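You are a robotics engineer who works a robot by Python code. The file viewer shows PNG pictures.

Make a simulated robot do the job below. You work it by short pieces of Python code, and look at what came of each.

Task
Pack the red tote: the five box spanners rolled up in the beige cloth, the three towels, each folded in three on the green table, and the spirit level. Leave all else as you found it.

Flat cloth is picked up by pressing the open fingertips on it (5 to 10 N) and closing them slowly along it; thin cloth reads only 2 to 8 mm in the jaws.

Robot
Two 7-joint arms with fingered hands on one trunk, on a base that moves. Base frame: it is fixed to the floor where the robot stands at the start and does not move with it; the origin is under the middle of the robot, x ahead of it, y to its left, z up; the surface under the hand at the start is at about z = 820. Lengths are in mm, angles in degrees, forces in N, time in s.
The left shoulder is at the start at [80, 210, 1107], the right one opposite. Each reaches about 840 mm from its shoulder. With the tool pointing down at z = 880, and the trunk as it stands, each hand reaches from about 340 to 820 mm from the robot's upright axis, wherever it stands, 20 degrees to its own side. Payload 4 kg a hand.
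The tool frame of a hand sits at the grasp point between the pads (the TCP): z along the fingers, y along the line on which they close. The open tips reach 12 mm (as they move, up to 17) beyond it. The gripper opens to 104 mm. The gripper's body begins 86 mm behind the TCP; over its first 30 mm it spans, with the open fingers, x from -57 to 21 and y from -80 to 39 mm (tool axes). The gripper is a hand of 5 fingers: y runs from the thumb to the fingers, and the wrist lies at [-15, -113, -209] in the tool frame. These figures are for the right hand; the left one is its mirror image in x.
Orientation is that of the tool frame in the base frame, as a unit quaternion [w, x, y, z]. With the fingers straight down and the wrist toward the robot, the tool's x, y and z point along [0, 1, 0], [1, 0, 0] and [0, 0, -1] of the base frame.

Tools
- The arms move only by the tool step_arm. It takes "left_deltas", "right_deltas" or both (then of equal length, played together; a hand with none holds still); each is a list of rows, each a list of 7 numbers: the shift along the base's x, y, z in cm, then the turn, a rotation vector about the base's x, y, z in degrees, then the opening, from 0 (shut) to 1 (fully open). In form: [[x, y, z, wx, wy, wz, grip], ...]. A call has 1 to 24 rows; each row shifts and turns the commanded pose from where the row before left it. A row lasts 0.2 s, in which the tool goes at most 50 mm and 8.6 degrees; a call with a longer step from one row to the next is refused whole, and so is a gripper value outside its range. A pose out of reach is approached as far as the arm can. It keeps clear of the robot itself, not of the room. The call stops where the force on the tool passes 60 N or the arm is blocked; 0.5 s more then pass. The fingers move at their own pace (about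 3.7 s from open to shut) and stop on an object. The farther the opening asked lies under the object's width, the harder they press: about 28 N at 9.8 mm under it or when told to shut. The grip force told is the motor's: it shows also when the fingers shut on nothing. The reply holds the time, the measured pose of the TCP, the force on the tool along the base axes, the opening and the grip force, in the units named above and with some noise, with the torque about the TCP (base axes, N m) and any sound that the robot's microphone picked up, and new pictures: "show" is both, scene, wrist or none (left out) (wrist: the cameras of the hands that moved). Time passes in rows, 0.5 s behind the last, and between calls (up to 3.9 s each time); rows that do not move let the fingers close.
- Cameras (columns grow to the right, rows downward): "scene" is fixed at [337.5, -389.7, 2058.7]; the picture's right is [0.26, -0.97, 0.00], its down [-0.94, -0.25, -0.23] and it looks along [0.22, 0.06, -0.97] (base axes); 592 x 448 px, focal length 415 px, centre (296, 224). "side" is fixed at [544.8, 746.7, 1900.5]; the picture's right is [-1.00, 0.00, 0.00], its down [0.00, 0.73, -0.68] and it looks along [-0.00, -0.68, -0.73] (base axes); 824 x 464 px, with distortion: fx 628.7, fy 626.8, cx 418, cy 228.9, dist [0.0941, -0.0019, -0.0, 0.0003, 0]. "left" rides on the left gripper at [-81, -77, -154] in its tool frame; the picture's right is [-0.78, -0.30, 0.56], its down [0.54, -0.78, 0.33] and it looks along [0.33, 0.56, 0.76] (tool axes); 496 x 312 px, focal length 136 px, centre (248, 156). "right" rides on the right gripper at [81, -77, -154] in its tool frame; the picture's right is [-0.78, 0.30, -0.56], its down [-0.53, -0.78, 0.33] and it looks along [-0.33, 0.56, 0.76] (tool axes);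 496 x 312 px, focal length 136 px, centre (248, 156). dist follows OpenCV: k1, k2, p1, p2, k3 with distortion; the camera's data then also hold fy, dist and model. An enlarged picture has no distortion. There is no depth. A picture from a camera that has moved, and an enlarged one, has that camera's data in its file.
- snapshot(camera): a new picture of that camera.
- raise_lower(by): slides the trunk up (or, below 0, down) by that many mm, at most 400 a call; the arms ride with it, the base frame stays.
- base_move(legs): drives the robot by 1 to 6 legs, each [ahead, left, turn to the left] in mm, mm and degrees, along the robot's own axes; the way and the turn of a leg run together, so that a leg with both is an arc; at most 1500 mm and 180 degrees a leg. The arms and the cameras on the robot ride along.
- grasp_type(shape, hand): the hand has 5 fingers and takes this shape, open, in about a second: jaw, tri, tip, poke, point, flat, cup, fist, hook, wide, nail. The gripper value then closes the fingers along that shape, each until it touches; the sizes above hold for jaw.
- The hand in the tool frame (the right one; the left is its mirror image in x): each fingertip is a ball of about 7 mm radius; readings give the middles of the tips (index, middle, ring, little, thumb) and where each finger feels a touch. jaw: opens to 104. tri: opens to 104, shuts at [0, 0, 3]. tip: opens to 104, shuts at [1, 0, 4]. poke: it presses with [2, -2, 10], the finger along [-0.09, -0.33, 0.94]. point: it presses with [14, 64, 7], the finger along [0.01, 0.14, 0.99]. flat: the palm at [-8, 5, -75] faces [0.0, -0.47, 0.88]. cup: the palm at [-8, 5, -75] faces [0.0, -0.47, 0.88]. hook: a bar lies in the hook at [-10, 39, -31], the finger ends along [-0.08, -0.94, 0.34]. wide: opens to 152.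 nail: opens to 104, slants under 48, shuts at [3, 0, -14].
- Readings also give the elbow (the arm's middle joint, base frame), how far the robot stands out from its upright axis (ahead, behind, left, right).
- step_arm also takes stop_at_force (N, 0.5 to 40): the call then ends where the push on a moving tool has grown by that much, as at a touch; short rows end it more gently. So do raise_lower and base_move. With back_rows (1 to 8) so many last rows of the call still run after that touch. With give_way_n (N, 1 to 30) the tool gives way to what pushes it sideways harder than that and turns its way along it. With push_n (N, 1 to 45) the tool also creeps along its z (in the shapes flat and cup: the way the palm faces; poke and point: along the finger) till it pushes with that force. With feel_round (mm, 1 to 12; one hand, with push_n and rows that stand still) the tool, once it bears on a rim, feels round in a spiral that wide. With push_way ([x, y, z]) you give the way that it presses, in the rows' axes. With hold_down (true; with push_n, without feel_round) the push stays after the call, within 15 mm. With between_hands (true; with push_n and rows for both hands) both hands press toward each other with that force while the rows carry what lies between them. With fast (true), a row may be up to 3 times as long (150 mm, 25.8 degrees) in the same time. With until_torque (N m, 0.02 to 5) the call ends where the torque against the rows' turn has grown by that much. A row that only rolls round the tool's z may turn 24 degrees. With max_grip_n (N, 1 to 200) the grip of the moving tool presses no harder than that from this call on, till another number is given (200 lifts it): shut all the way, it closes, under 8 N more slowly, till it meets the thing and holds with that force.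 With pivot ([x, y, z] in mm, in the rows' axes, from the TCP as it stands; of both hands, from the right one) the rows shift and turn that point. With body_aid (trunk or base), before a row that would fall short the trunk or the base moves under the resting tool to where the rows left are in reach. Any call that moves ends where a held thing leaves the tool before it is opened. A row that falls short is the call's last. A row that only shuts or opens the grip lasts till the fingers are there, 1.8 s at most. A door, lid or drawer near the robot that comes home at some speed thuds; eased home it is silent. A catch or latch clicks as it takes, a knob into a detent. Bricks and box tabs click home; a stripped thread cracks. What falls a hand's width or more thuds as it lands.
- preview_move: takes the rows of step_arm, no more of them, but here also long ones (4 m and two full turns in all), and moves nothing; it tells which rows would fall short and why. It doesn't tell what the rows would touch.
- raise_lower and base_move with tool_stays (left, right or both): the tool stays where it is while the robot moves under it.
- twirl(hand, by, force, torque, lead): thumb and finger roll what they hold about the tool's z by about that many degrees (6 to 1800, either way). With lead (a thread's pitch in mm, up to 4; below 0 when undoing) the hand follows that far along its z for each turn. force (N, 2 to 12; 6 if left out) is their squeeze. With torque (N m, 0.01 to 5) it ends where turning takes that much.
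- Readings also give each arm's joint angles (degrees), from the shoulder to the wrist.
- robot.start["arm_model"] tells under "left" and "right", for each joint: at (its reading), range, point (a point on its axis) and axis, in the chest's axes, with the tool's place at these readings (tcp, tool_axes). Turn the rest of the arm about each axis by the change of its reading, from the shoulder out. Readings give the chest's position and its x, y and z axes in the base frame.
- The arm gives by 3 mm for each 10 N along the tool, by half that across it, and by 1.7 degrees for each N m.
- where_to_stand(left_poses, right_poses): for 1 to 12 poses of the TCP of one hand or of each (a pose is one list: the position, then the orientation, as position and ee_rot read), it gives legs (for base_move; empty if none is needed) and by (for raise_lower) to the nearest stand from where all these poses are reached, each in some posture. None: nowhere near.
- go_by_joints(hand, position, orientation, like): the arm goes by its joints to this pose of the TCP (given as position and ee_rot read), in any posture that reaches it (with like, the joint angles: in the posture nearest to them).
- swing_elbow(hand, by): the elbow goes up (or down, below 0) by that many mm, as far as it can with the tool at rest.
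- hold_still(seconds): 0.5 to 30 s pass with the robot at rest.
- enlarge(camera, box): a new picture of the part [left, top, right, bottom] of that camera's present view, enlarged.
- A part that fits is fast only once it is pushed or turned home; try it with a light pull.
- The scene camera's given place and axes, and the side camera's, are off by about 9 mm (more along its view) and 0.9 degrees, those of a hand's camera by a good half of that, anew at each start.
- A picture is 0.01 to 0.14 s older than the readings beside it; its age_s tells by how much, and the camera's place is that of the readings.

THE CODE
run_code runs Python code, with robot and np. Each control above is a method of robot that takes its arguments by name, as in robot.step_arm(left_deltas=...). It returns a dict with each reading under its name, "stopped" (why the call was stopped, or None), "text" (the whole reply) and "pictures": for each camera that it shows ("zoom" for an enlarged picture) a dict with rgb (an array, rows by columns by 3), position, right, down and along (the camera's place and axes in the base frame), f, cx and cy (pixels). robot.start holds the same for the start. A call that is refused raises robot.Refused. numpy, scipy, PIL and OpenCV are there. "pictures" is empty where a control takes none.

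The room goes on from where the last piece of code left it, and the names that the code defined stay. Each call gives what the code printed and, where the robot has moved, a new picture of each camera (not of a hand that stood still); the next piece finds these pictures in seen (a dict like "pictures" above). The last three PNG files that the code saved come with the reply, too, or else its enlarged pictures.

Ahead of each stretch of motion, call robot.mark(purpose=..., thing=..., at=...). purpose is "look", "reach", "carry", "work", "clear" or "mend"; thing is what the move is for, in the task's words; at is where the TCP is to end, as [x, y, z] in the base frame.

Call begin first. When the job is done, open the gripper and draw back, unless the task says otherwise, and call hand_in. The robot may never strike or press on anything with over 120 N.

Request:
begin()

```text
The code runs in /workdir/runs/start0.
time: 0.0
left_position: [508.2, 274.3, 1050.7]
left_ee_rot: [0.0, 0.707, 0.707, 0.0]
left_ft_force: [0.0, 0.0, 0.0]
left_ft_torque: [0.0, 0.0, 0.0]
left_opening: 103.7
left_gripper_force: 0.1
left_shape: jaw
left_fingertips: [[-6.0, 57.9, 2.9], [10.5, 58.7, 4.2], [28.2, 60.1, 0.1], [42.8, 57.3, -19.2], [-0.6, -58.7, 1.9]]
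left_joint angles: [57.5, 88.8, -54.0, 99.7, 70.7, -96.3, 34.2]
left_elbow: [228.0, 471.0, 1088.0]
right_position: [564.9, -176.2, 983.9]
right_ee_rot: [-0.001, 0.708, 0.706, -0.001]
right_ft_force: [0.0, 0.0, 0.0]
right_ft_torque: [0.0, 0.0, 0.0]
right_opening: 103.7
right_gripper_force: 0.0
right_shape: jaw
right_fingertips: [[5.8, 57.5, 2.7], [-11.4, 58.5, 3.4], [-27.6, 59.2, -0.1], [-43.6, 56.9, -19.2], [0.1, -59.3, 1.9]]
right_joint angles: [-39.0, 73.0, 51.9, 94.1, -47.3, -97.9, -32.8]
right_elbow: [290.0, -19.0, 1007.0]
trunk travel left (down, up): [-482.0, 358.0]
robot x, y, heading: [-1.3, 2.0, 0.2]
stands out: [640.0, 270.0, 550.0, 300.0]
chest position: [3.1, 1.2, 1106.4]
chest axes: [[1.0, 0.0, -0.0028], [0.0, 1.0, -0.0011], [0.0028, 0.0011, 1.0]]
at 0 s; pictures: scene, right, left, side
```

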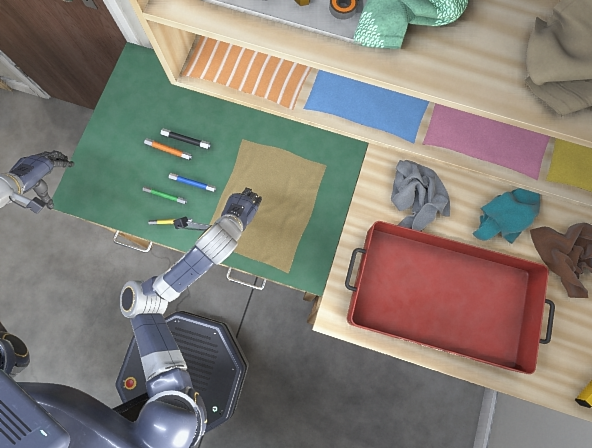

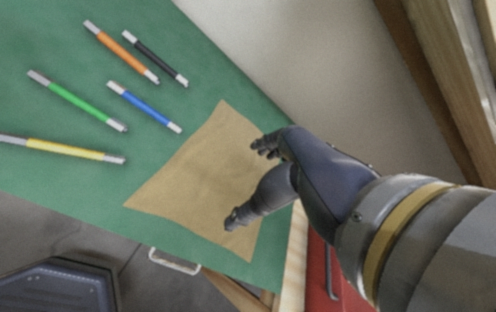

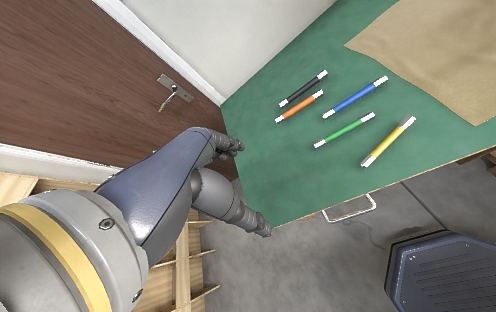

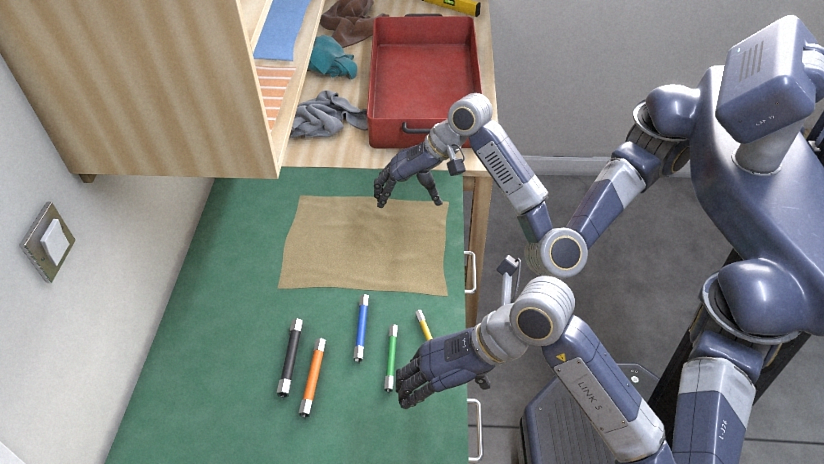

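```python
import numpy as np, cv2
from PIL import Image
print(robot.start.keys())
for k,v in robot.start['pictures'].items():
    print(k,{a:(b if a!='rgb' else b.shape) for a,b in v.items()})
print(robot.start['arm_model'])
def save(p,name,s=1):
    im=Image.fromarray(p['rgb'])
    if s!=1: im=im.resize((int(im.width*s),int(im.height*s)),Image.LANCZOS)
    im.save(name)
r=robot.enlarge(camera='scene',box=[296,0,592,224]); print(r['text']); save(r['pictures']['zoom'],'a.png')
print({a:(b if a!='rgb' else b.shape) for a,b in r['pictures']['zoom'].items()})
r=robot.enlarge(camera='scene',box=[296,200,592,424]); save(r['pictures']['zoom'],'b.png')
r=robot.enlarge(camera='scene',box=[100,0,396,224]); save(r['pictures']['zoom'],'c.png')
```

```text
dict_keys(['stopped', 'text', 'time', 'left_position', 'left_ee_rot', 'left_ft_force', 'left_ft_torque', 'left_opening', 'left_gripper_force', 'left_shape', 'left_fingertips', 'left_joint angles', 'left_elbow', 'right_position', 'right_ee_rot', 'right_ft_force', 'right_ft_torque', 'right_opening', 'right_gripper_force', 'right_shape', 'right_fingertips', 'right_joint angles', 'right_elbow', 'trunk travel left (down, up)', 'robot x, y, heading', 'stands out', 'chest position', 'chest axes', 'pictures', 'arm_model'])
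scene {'position': array([ 337.5, -389.7, 2058.7]), 'right': array([ 0.257 , -0.9664,  0.    ]), 'down': array([-0.9401, -0.25  , -0.2318]), 'along': array([ 0.224 ,  0.0596, -0.9728]), 'f': 414.7, 'cx': 296.0, 'cy': 224.0, 'age_s': 0.036, 'rgb': (448, 592, 3)}
right {'position': array([ 489.4,  -94.9, 1137.6]), 'right': array([ 0.2957, -0.7768,  0.556 ]), 'down': array([-0.7785, -0.5333, -0.3311]), 'along': array([ 0.5537, -0.3349, -0.7624]), 'f': 136.3, 'cx': 248.0, 'cy': 156.0, 'age_s': 0.036, 'rgb': (312, 496, 3)}
left {'position': array([ 431.1,  192.9, 1204.4]), 'right': array([-0.2956, -0.7763, -0.5568]), 'down': array([-0.7764,  0.5348, -0.3335]), 'along': array([ 0.5566,  0.3337, -0.7608]), 'f': 136.3, 'cx': 248.0, 'cy': 156.0, 'age_s': 0.028, 'rgb': (312, 496, 3)}
side {'position': array([ 544.8,  746.7, 1900.5]), 'right': array([-1.    ,  0.0033,  0.    ]), 'down': array([ 0.0025,  0.7337, -0.6794]), 'along': array([-0.0023, -0.6794, -0.7337]), 'f': 628.7, 'cx': 418.0, 'cy': 228.9, 'fy': 626.8, 'dist': array([ 0.0941, -0.0019, -0.    ,  0.0003,  0.    ]), 'model': 'radial', 'age_s': 0.04, 'rgb': (464, 824, 3)}
{'left': {'at': [57.47, 88.78, -54.05, 99.68, 70.73, -96.25, 34.25], 'range': [[-107.0, 107.0], [-66.0, 124.0], [-147.0, 147.0], [2.0, 147.0], [-164.0, 164.0], [-115.0, 115.0], [-172.0, 172.0]], 'point': [[76.7, 208.7, 70.6], [76.9, 208.7, 0.6], [125.3, 284.6, -1.1], [224.5, 470.1, -16.9], [267.9, 401.1, 37.5], [387.8, 286.6, 156.5], [430.2, 286.7, 100.8]], 'axis': [[-0.0028, -0.0011, 1.0], [0.8431, -0.5378, 0.0017], [-0.5377, -0.8429, 0.0188], [0.488, -0.3294, -0.8083], [-0.5874, 0.5611, -0.5832], [-0.4484, -0.8255, -0.3427], [-0.6058, -0.0012, 0.7956]], 'slides': [False, False, False, False, False, False, False], 'tcp': [502.3, 271.9, -52.2], 'tool_axes':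 [[0.0008, 1.0, 0.0021], [1.0, -0.0008, 0.005], [0.005, 0.0021, -1.0]]}, 'right': {'at': [-39.05, 72.98, 51.91, 94.09, -47.26, -97.89, -32.82], 'range': [[-107.0, 107.0], [-66.0, 124.0], [-147.0, 147.0], [2.0, 147.0], [-164.0, 164.0], [-115.0, 115.0], [-172.0, 172.0]], 'point': [[76.7, -211.3, 70.1], [76.9, -211.3, 0.1], [143.8, -157.0, -26.0], [287.3, -20.5, -98.7], [327.2, -83.6, -35.2], [445.4, -193.8, 89.3], [487.7, -193.7, 33.5]], 'axis': [[0.0028, 0.0011, -1.0], [0.63, -0.7766, 0.0009], [0.7434, 0.6027, -0.2899], [0.2118, -0.6233, -0.7527], [0.5797, -0.54, 0.6103], [-0.4342, -0.8384, -0.3294], [0.6034, 0.0009, -0.7974]], 'slides': [False, False, False, False, False, False, False], 'tcp': [559.3, -178.5, -119.7], 'tool_axes': [[0.0023, 1.0, 0.0028], [1.0, -0.0023, 0.002], [0.002, 0.0028, -1.0]]}}
2.00 times; it has an f, cx and cy of its own
{'position': array([ 337.5, -389.7, 2058.7]), 'right': array([ 0.257 , -0.9664,  0.    ]), 'down': array([-0.9401, -0.25  , -0.2318]), 'along': array([ 0.224 ,  0.0596, -0.9728]), 'f': 829.4, 'cx': 0.0, 'cy': 448.0, 'age_s': 0.036, 'rgb': (448, 592, 3)}
at 0 s; pictures: a.png, b.png, c.png
```

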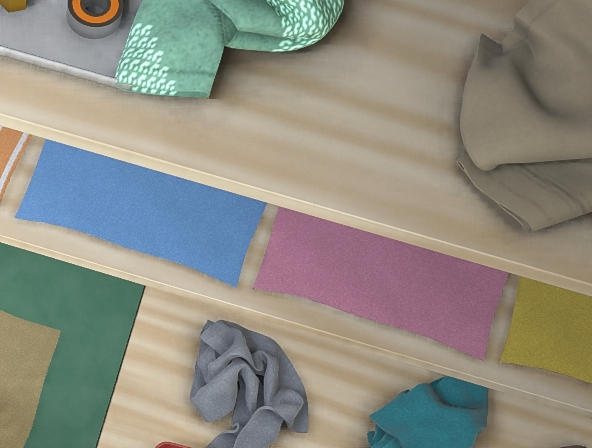

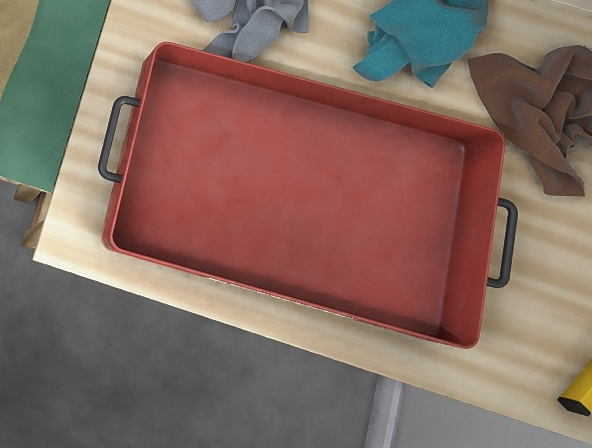

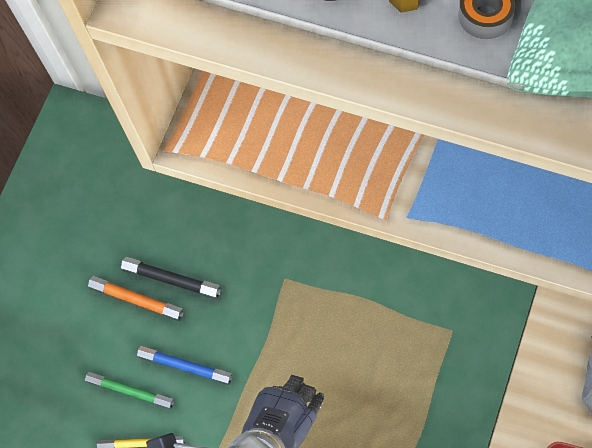

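```python
r=robot.enlarge(camera='side',box=[230,0,510,160]); print(r['text']); save(r['pictures']['zoom'],'a.png')
r=robot.enlarge(camera='scene',box=[380,140,592,300]); save(r['pictures']['zoom'],'b.png',1.5)
r=robot.enlarge(camera='side',box=[240,170,500,430]); save(r['pictures']['zoom'],'c.png',1.5)
```

```text
2.91 times; it has an f, cx and cy of its own
at 0 s; pictures: a.png, b.png, c.png
```

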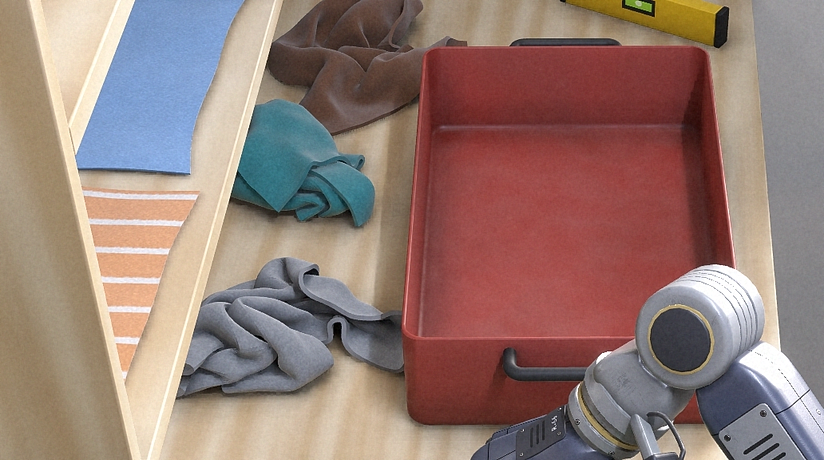

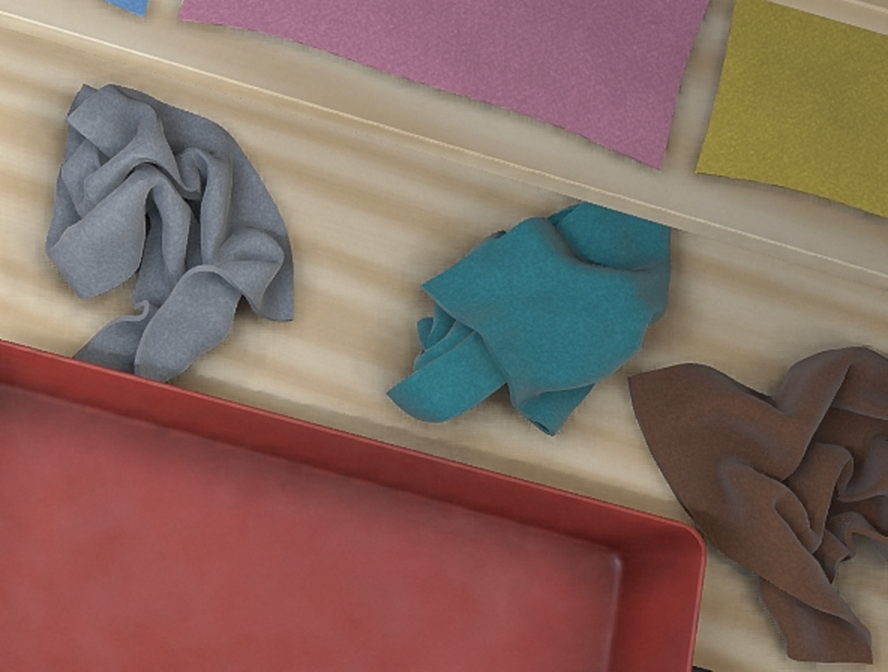

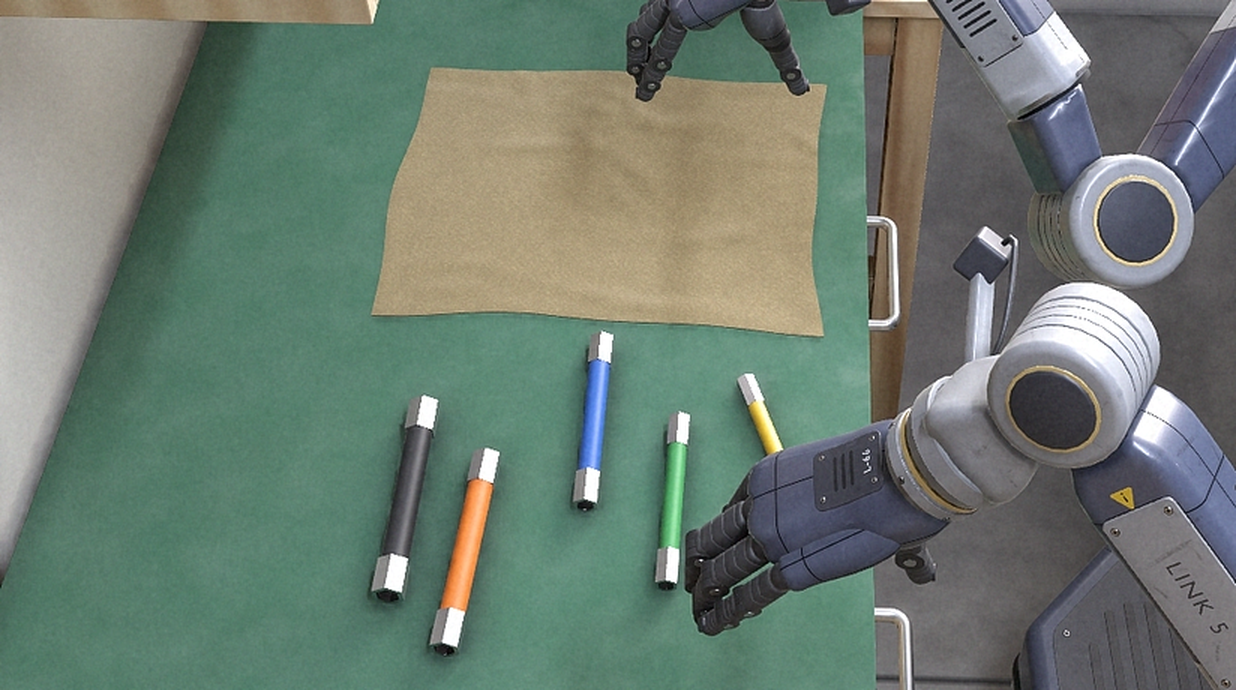

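```python
def zoom(cam,box):
    return robot.enlarge(camera=cam,box=box)['pictures']['zoom']
ims=[]
for b in ([180,30,320,130],[300,60,440,160],[420,95,560,195],[500,110,592,200]):
    ims.append(zoom('scene',b)['rgb'])
def grid(ims,n=2):
    h=max(i.shape[0] for i in ims); w=max(i.shape[1] for i in ims)
    rows=(len(ims)+n-1)//n
    G=np.zeros((rows*h,n*w,3),np.uint8)
    for k,i in enumerate(ims):
        G[(k//n)*h:(k//n)*h+i.shape[0],(k%n)*w:(k%n)*w+i.shape[1]]=i
    return G
Image.fromarray(grid(ims)).save('a.png')
ims=[]
for b in ([370,145,470,240],[460,170,560,260],[505,205,592,305],[220,130,340,230]):
    ims.append(zoom('scene',b)['rgb'])
Image.fromarray(grid(ims)).save('b.png')
ims=[]
for b in ([240,0,340,70],[240,55,340,130],[290,75,390,150],[410,0,510,50]):
    ims.append(zoom('side',b)['rgb'])
Image.fromarray(grid(ims)).save('c.png')
```

```text
at 0 s; pictures: a.png, b.png, c.png
```

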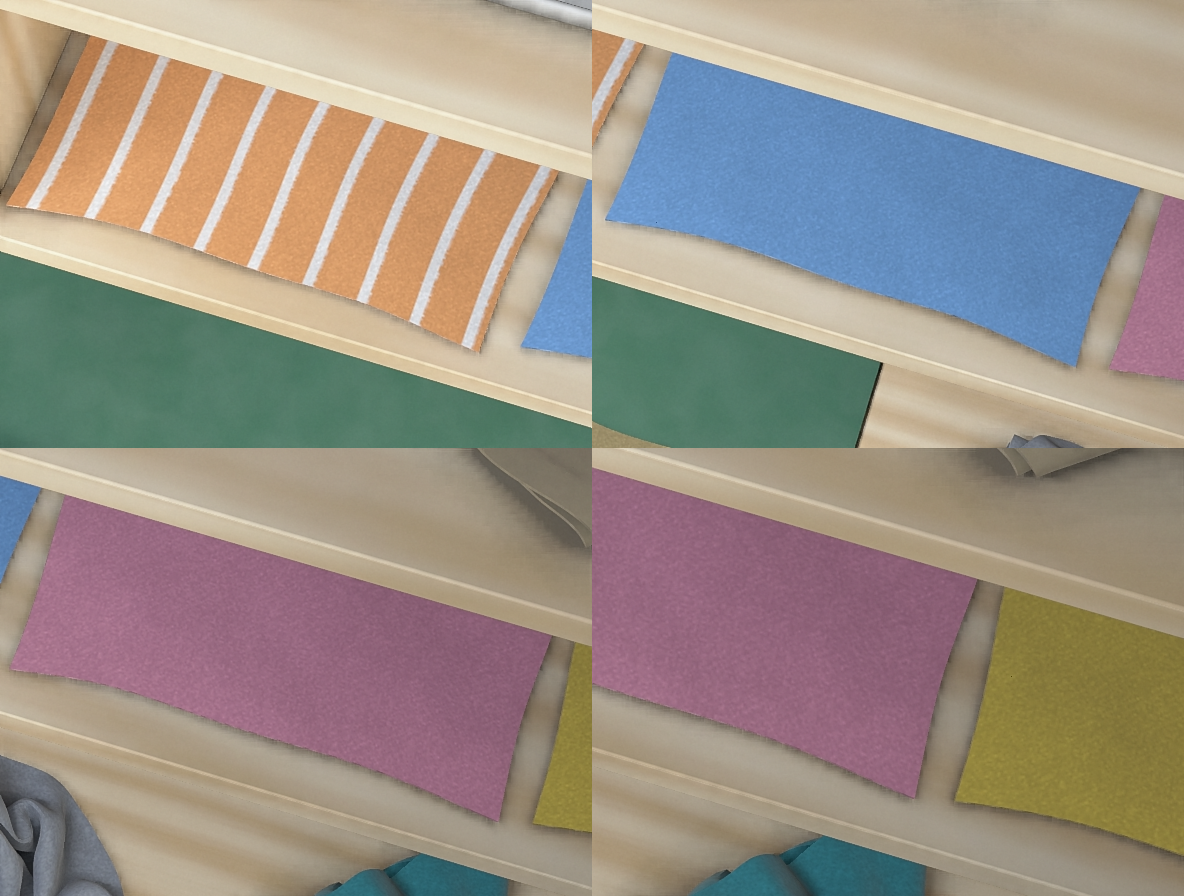

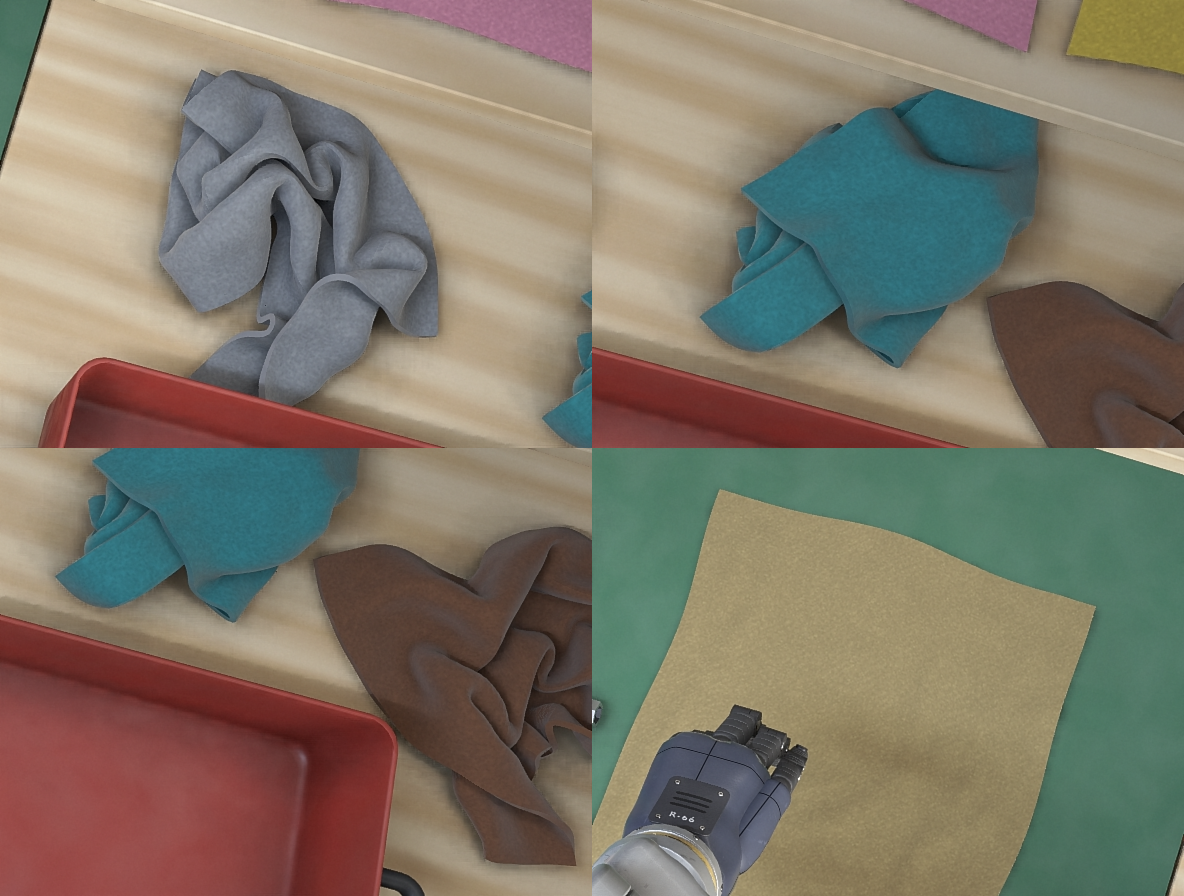

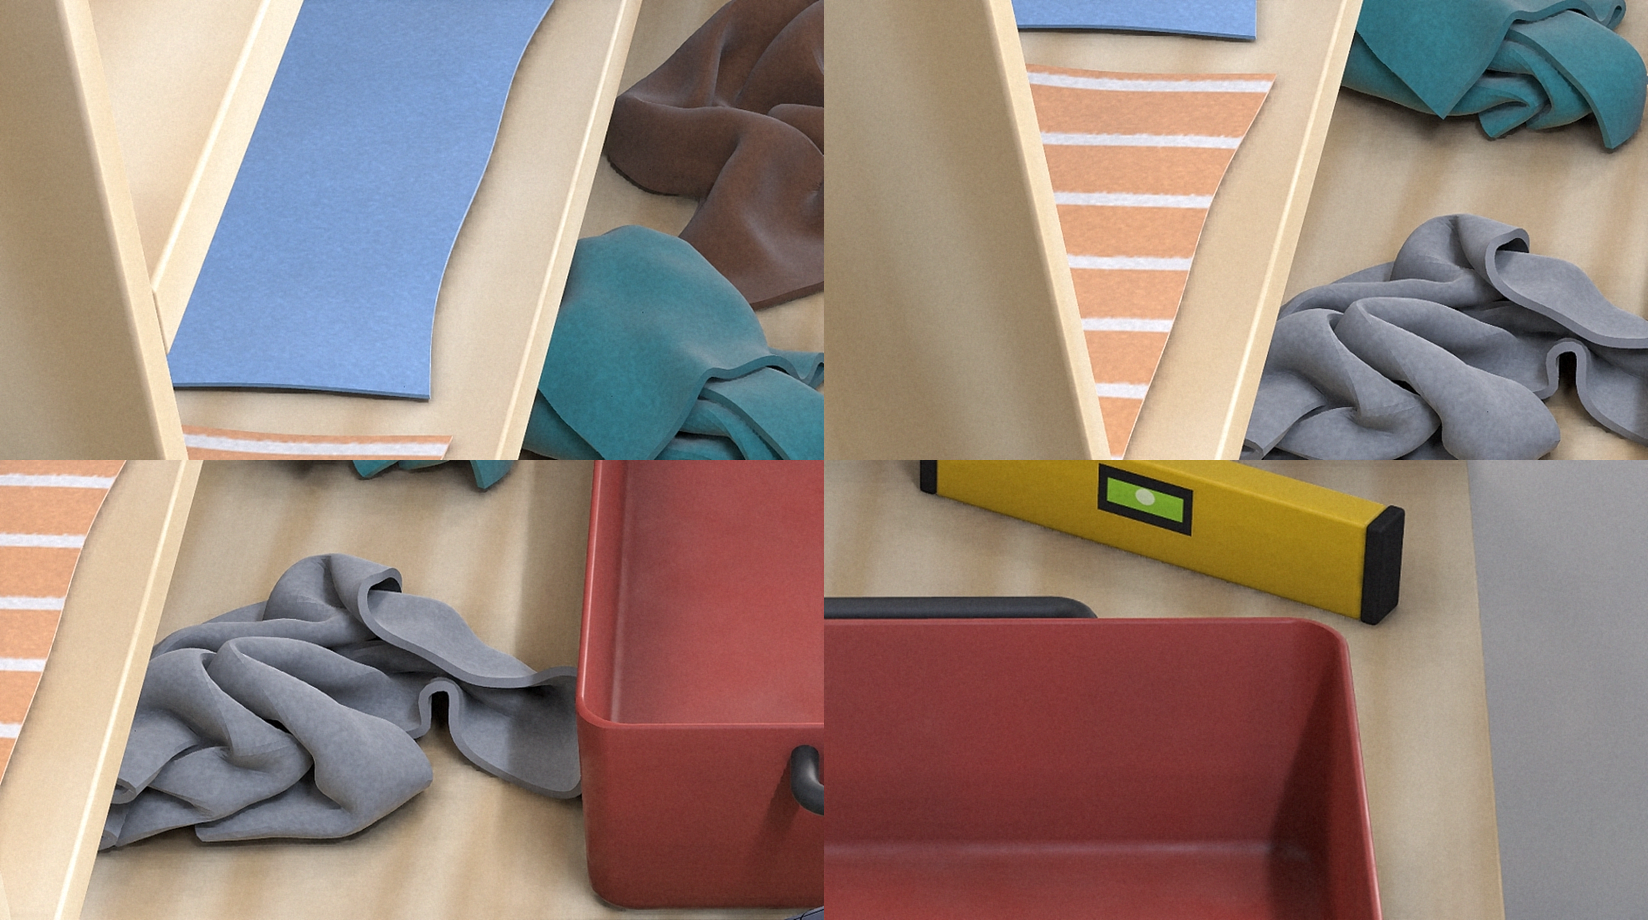

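```python
def ray(p,u,v):
    fx=p['f']; fy=p.get('fy',fx) or fx
    x=(u-p['cx'])/fx; y=(v-p['cy'])/fy
    if p.get('dist') is not None:
        K=np.array([[fx,0,p['cx']],[0,fy,p['cy']],[0,0,1.]])
        x,y=cv2.undistortPoints(np.array([[[u,v]]],float),K,np.array(p['dist'],float))[0,0]
    d=x*np.array(p['right'])+y*np.array(p['down'])+np.array(p['along'])
    return np.array(p['position'],float),d/np.linalg.norm(d)
def onz(p,u,v,z):
    o,d=ray(p,u,v); return o+d*(z-o[2])/d[2]
def proj(p,X):
    X=np.atleast_2d(np.array(X,float)); d=X-np.array(p['position'])
    x=d@np.array(p['right']); y=d@np.array(p['down']); z=d@np.array(p['along'])
    x=x/z;y=y/z
    fx=p['f']; fy=p.get('fy',fx) or fx
    if p.get('dist') is not None:
        k1,k2,p1,p2,k3=p['dist']; r2=x*x+y*y; g=1+k1*r2+k2*r2**2+k3*r2**3
        x,y=x*g+2*p1*x*y+p2*(r2+2*x*x), y*g+p1*(r2+2*y*y)+2*p2*x*y
    return np.stack([p['cx']+fx*x,p['cy']+fy*y],-1)
def tri(*obs):
    A=np.zeros((3,3));b=np.zeros(3);R=[]
    for p,u,v in obs:
        o,d=ray(p,u,v);M=np.eye(3)-np.outer(d,d);A+=M;b+=M@o;R.append((o,M))
    X=np.linalg.solve(A,b)
    return X.round(1),[round(float(np.linalg.norm(M@(X-o))),1) for o,M in R]
P0=robot.start['pictures']; S=P0['scene']; D=P0['side']
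print('beige far-left',tri((S,241.5,139.5),(D,278,288.5)))
print('beige far-right',tri((S,326,165.5),(D,300,196)))
print('beige near-right',tri((S,289,271),(D,449,201.5)))
print('blue cloth front-left',tri((S,303.5,108.5),(D,295.5,60)))
print('orange cloth front-right',tri((S,294,109),(D,298,66)))
print('shelf lower front-left corner',tri((S,175,84),(D,279,178)))
print('tote rim near-left',tri((S,349,322),(D,482,118)))
print('tote rim far-left',tri((S,375,221),(D,368,116)))
print('tote rim far-right',tri((S,548,266),(D,375,16)))
print('tote rim near-right',tri((S,535,374),(D,472,16)))
print('table split near',tri((S,323,296),(D,463,177)))
for n,(u,v) in dict(gl=(53,208),gr=(323,296),gfar=(368,143),gfl=(127,42),wl=(313,330),w2=(592,428)).items(): print(n,onz(S,u,v,820).round())
r=robot.enlarge(camera='right',box=[248,0,496,156]); save(r['pictures']['zoom'],'a.png',1.5)
r=robot.enlarge(camera='scene',box=[100,0,400,100]); save(r['pictures']['zoom'],'b.png',2)
r=robot.enlarge(camera='scene',box=[330,0,592,150]); save(r['pictures']['zoom'],'c.png',2)
```

```text
beige far-left (array([841.9, -74.1, 829.3]), [2.5, 2.5])
beige far-right (array([ 828.6, -357. ,  827.9]), [0.1, 0.1])
beige near-right (array([ 471.2, -330.6,  835.5]), [4.8, 4.8])
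blue cloth front-left (array([ 772.1, -289.8, 1248.1]), [2.8, 2.8])
orange cloth front-right (array([ 765.4, -270.4, 1248. ]), [3.1, 3.1])
shelf lower front-left corner (array([ 766.8,    7.2, 1224.3]), [5.1, 5.1])
tote rim near-left (array([ 378.2, -524.8,  934.3]), [2.8, 2.8])
tote rim far-left (array([ 663.3, -532. ,  935.5]), [2.2, 2.2])
tote rim far-right (array([  663. , -1013.1,   938.2]), [4.8, 4.8])
tote rim near-right (array([  374.4, -1013.5,   938.5]), [3.0, 3.0])
table split near (array([ 429.3, -446.7,  808.6]), [3.9, 3.9])
gl [478. 427. 820.]
gr [ 432. -447.  820.]
gfar [ 941. -469.  820.]
gfl [1094.  411.  820.]
wl [ 331. -442.  820.]
w2 [  275. -1248.   820.]
at 0 s; pictures: a.png, b.png, c.png
```

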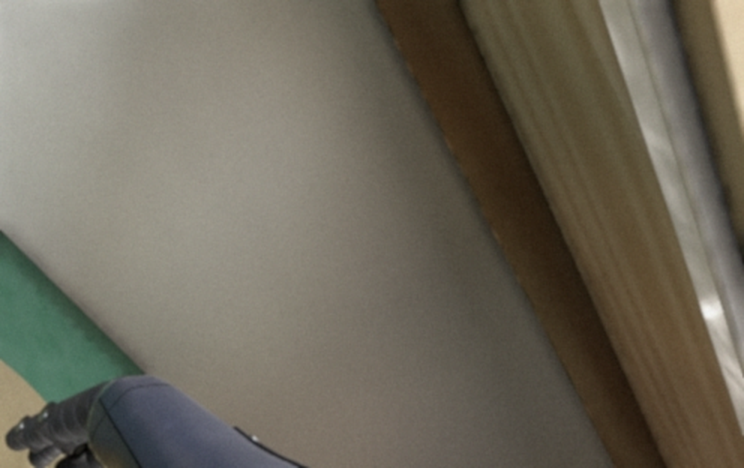

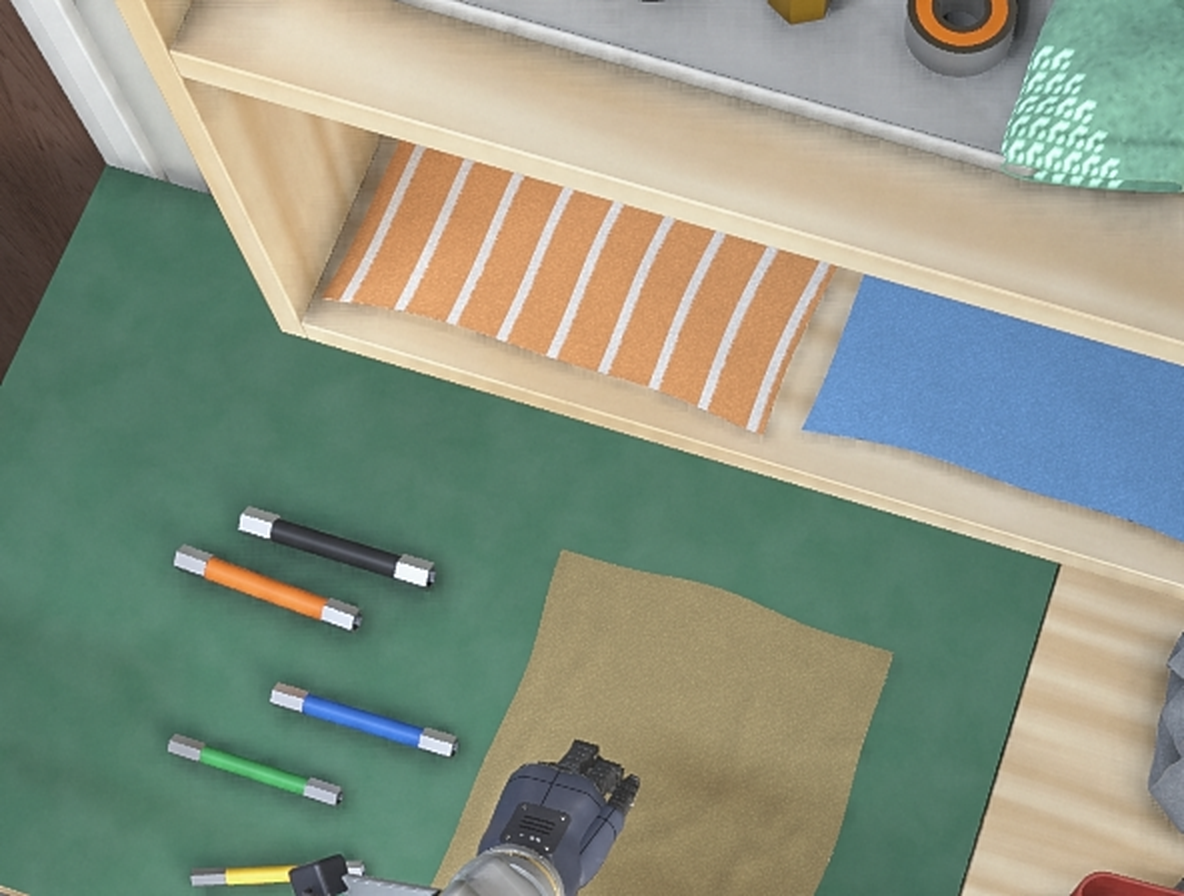

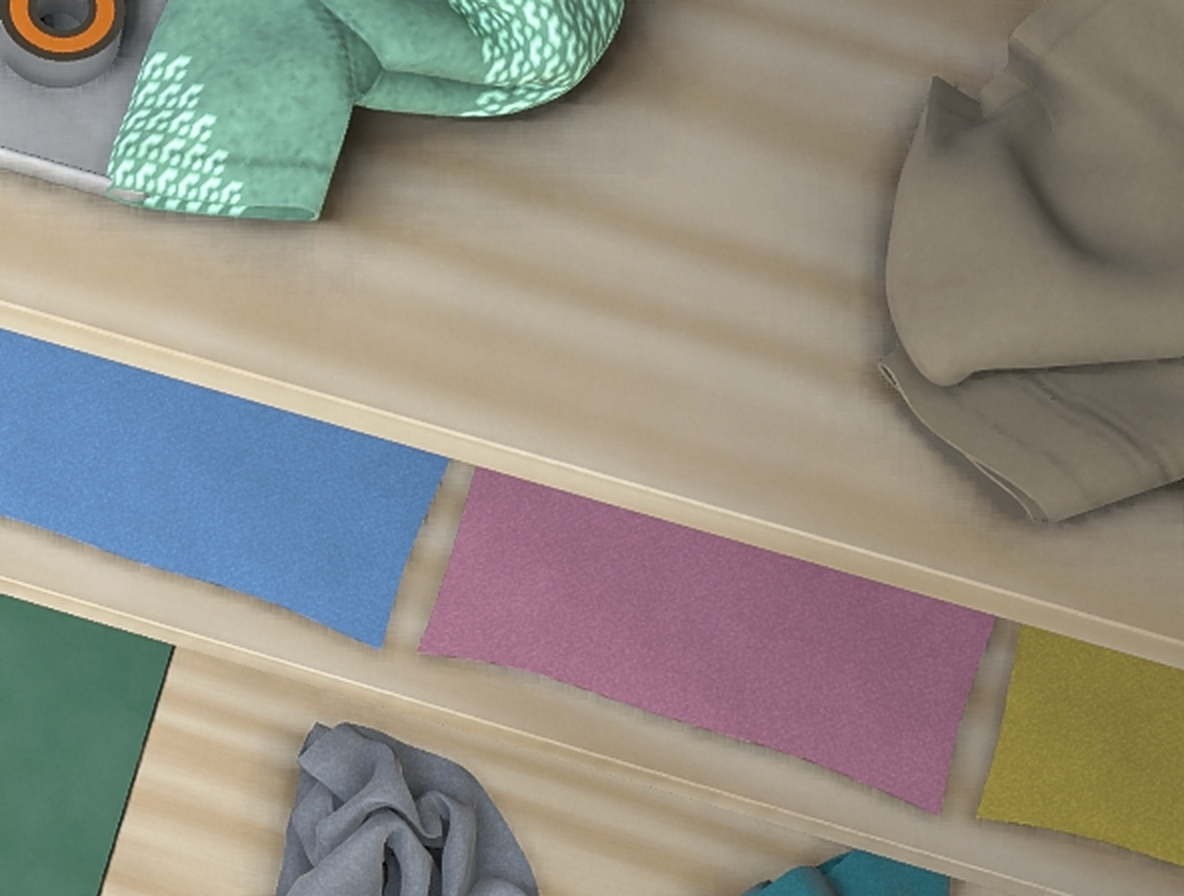

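```python
from scipy.spatial.transform import Rotation as Rot
def qR(q): return Rot.from_quat([q[1],q[2],q[3],q[0]]).as_matrix()
def Rq(R):
    q=Rot.from_matrix(R).as_quat(); return [q[3],q[0],q[1],q[2]]
def tips(r,h):
    return np.array(r[h+'_position'])+np.array(r[h+'_fingertips'])@qR(r[h+'_ee_rot']).T
st=robot.start
def mark_pts(p,X,col=(255,0,0),s=1):
    im=cv2.resize(p['rgb'],None,fx=s,fy=s,interpolation=cv2.INTER_CUBIC).copy()
    for k,(u,v) in enumerate(proj(p,X)):
        c=(int(round((u)*s)),int(round((v)*s)))
        cv2.drawMarker(im,c,col,cv2.MARKER_CROSS,10,1)
    return im
T=np.vstack([tips(st,'right'),tips(st,'left')]); print(T.round(1))
Z={}
Z['s1']=zoom('scene',[200,170,299,245]); Z['s2']=zoom('scene',[0,140,99,215])
Z['d1']=zoom('side',[345,140,482,217]); Z['d2']=zoom('side',[375,340,512,417])
Image.fromarray(grid([mark_pts(Z[k],T) for k in ('s1','s2','d1','d2')])).save('a.png')
Z['r']=zoom('right',[200,110,360,250]); Z['l']=zoom('left',[150,110,310,250])
Image.fromarray(grid([mark_pts(Z[k],T,s=2) for k in ('r','l')])).save('b.png')
for k in Z: print(k,Z[k]['rgb'].shape,Z[k]['f'],Z[k]['cx'],Z[k]['cy'])
```

```text
[[ 622.4 -170.6  981. ]
 [ 623.4 -187.8  980.3]
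 [ 624.  -204.   983.8]
 [ 621.7 -220.  1002.9]
 [ 505.6 -175.9  982.2]
 [ 566.1  268.3 1047.8]
 [ 566.9  284.8 1046.5]
 [ 568.3  302.5 1050.6]
 [ 565.5  317.1 1069.9]
 [ 449.5  273.7 1048.8]]
s1 (448, 592, 3) 2477.0 573.8 322.6
s2 (448, 592, 3) 2477.0 1768.1 501.8
d1 (460, 824, 3) 3751.0 438.6 530.9
d2 (460, 824, 3) 3795.1 259.0 -669.3
r (312, 496, 3) 303.7 176.7 102.5
l (312, 496, 3) 303.7 288.1 102.5
at 0 s; pictures: a.png, b.png
```

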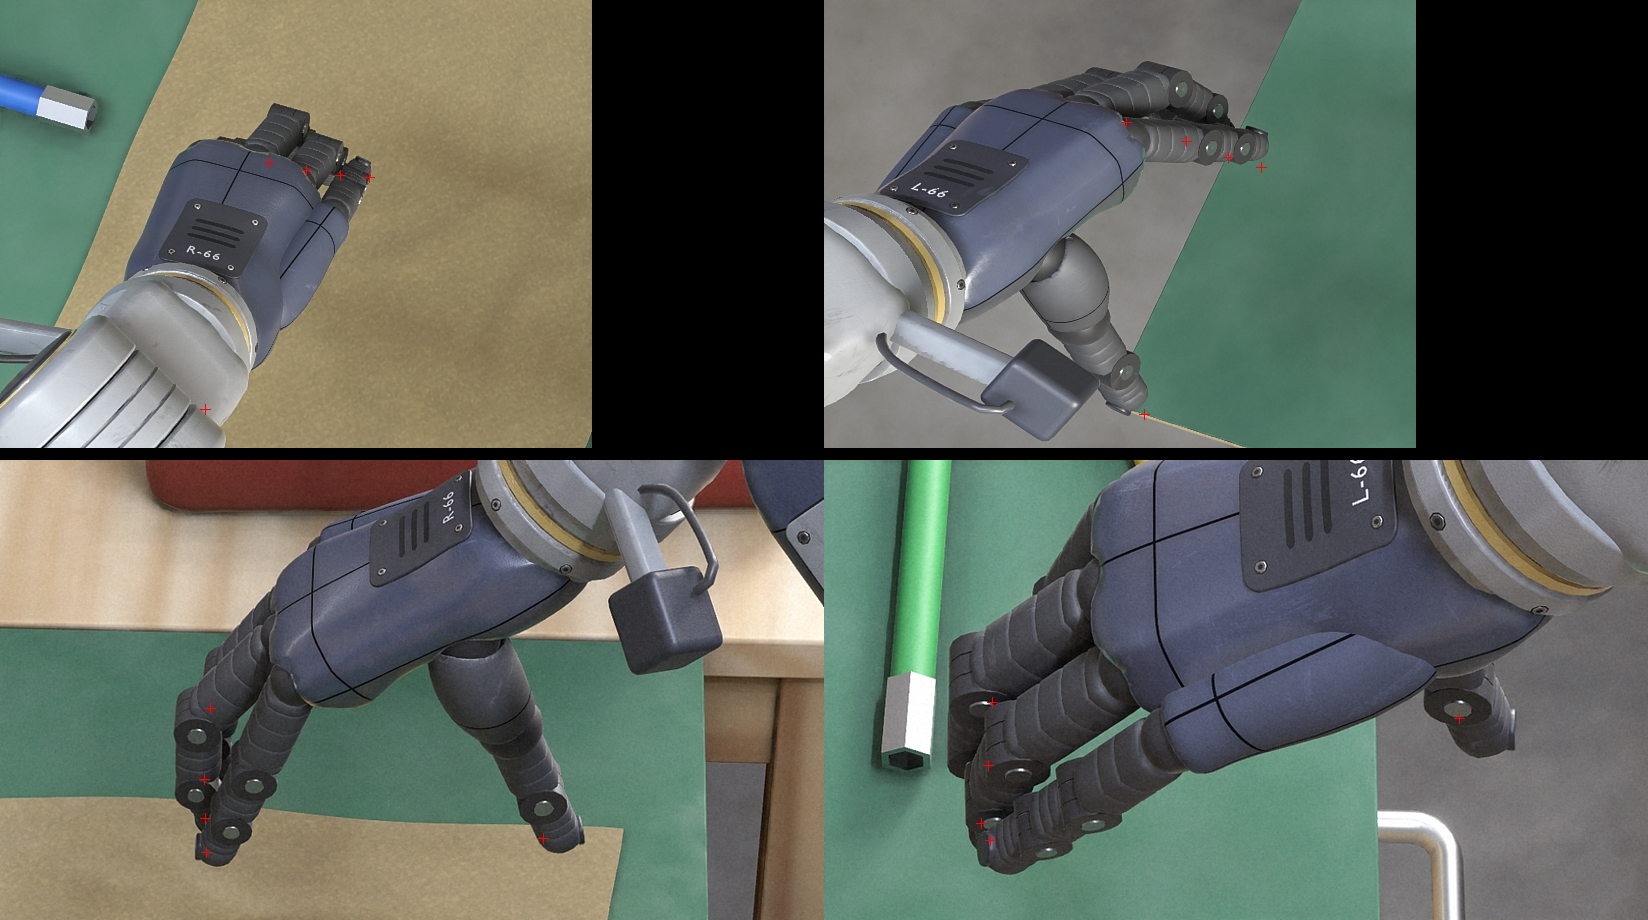

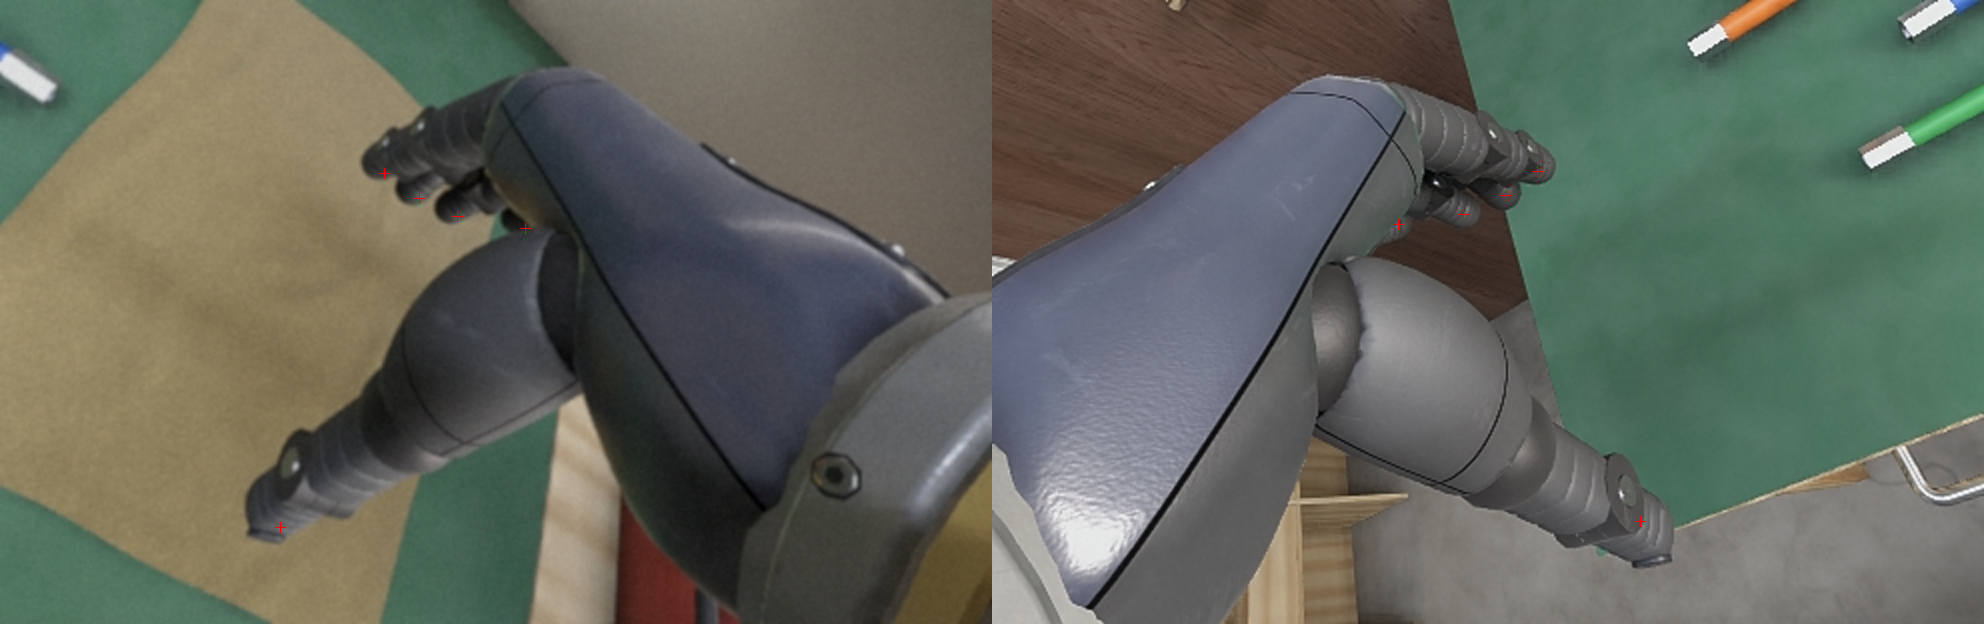

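```python
def gridded(p,s=2,step=50):
    im=cv2.resize(p['rgb'],None,fx=s,fy=s,interpolation=cv2.INTER_CUBIC).copy()
    h,w=p['rgb'].shape[:2]
    for u in range(0,w,step):
        for v in range(0,h,step):
            cv2.drawMarker(im,(u*s,v*s),(255,255,0),cv2.MARKER_CROSS,6,1)
        cv2.putText(im,str(u),(u*s+2,12),cv2.FONT_HERSHEY_SIMPLEX,0.4,(255,255,0),1)
    for v in range(step,h,step): cv2.putText(im,str(v),(2,v*s),cv2.FONT_HERSHEY_SIMPLEX,0.4,(255,255,0),1)
    return im
Z['S']=zoom('scene',[125,115,345,281]); Z['D']=zoom('side',[150,185,580,427])
Z['R']=zoom('right',[0,10,400,262]); Z['L']=zoom('left',[256,20,496,171])
def shafts(p):
    hsv=cv2.cvtColor(p['rgb'],cv2.COLOR_RGB2HSV).astype(int); H,Sa,V=hsv[...,0],hsv[...,1],hsv[...,2]
    return hsv
Image.fromarray(gridded(Z['S'])).save('a.png'); Image.fromarray(gridded(Z['D'])).save('b.png')
Image.fromarray(grid([gridded(Z['R']),gridded(Z['L'])])).save('c.png')
for k in 'SDRL': print(k,Z[k]['rgb'].shape,Z[k]['f'],Z[k]['cx'],Z[k]['cy'])
```

```text
S (448, 592, 3) 1115.9 460.1 294.0
D (460, 824, 3) 1201.2 510.1 83.9
R (312, 496, 3) 168.7 307.0 180.8
L (312, 496, 3) 281.5 -16.4 281.0
at 0 s; pictures: a.png, b.png, c.png
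```

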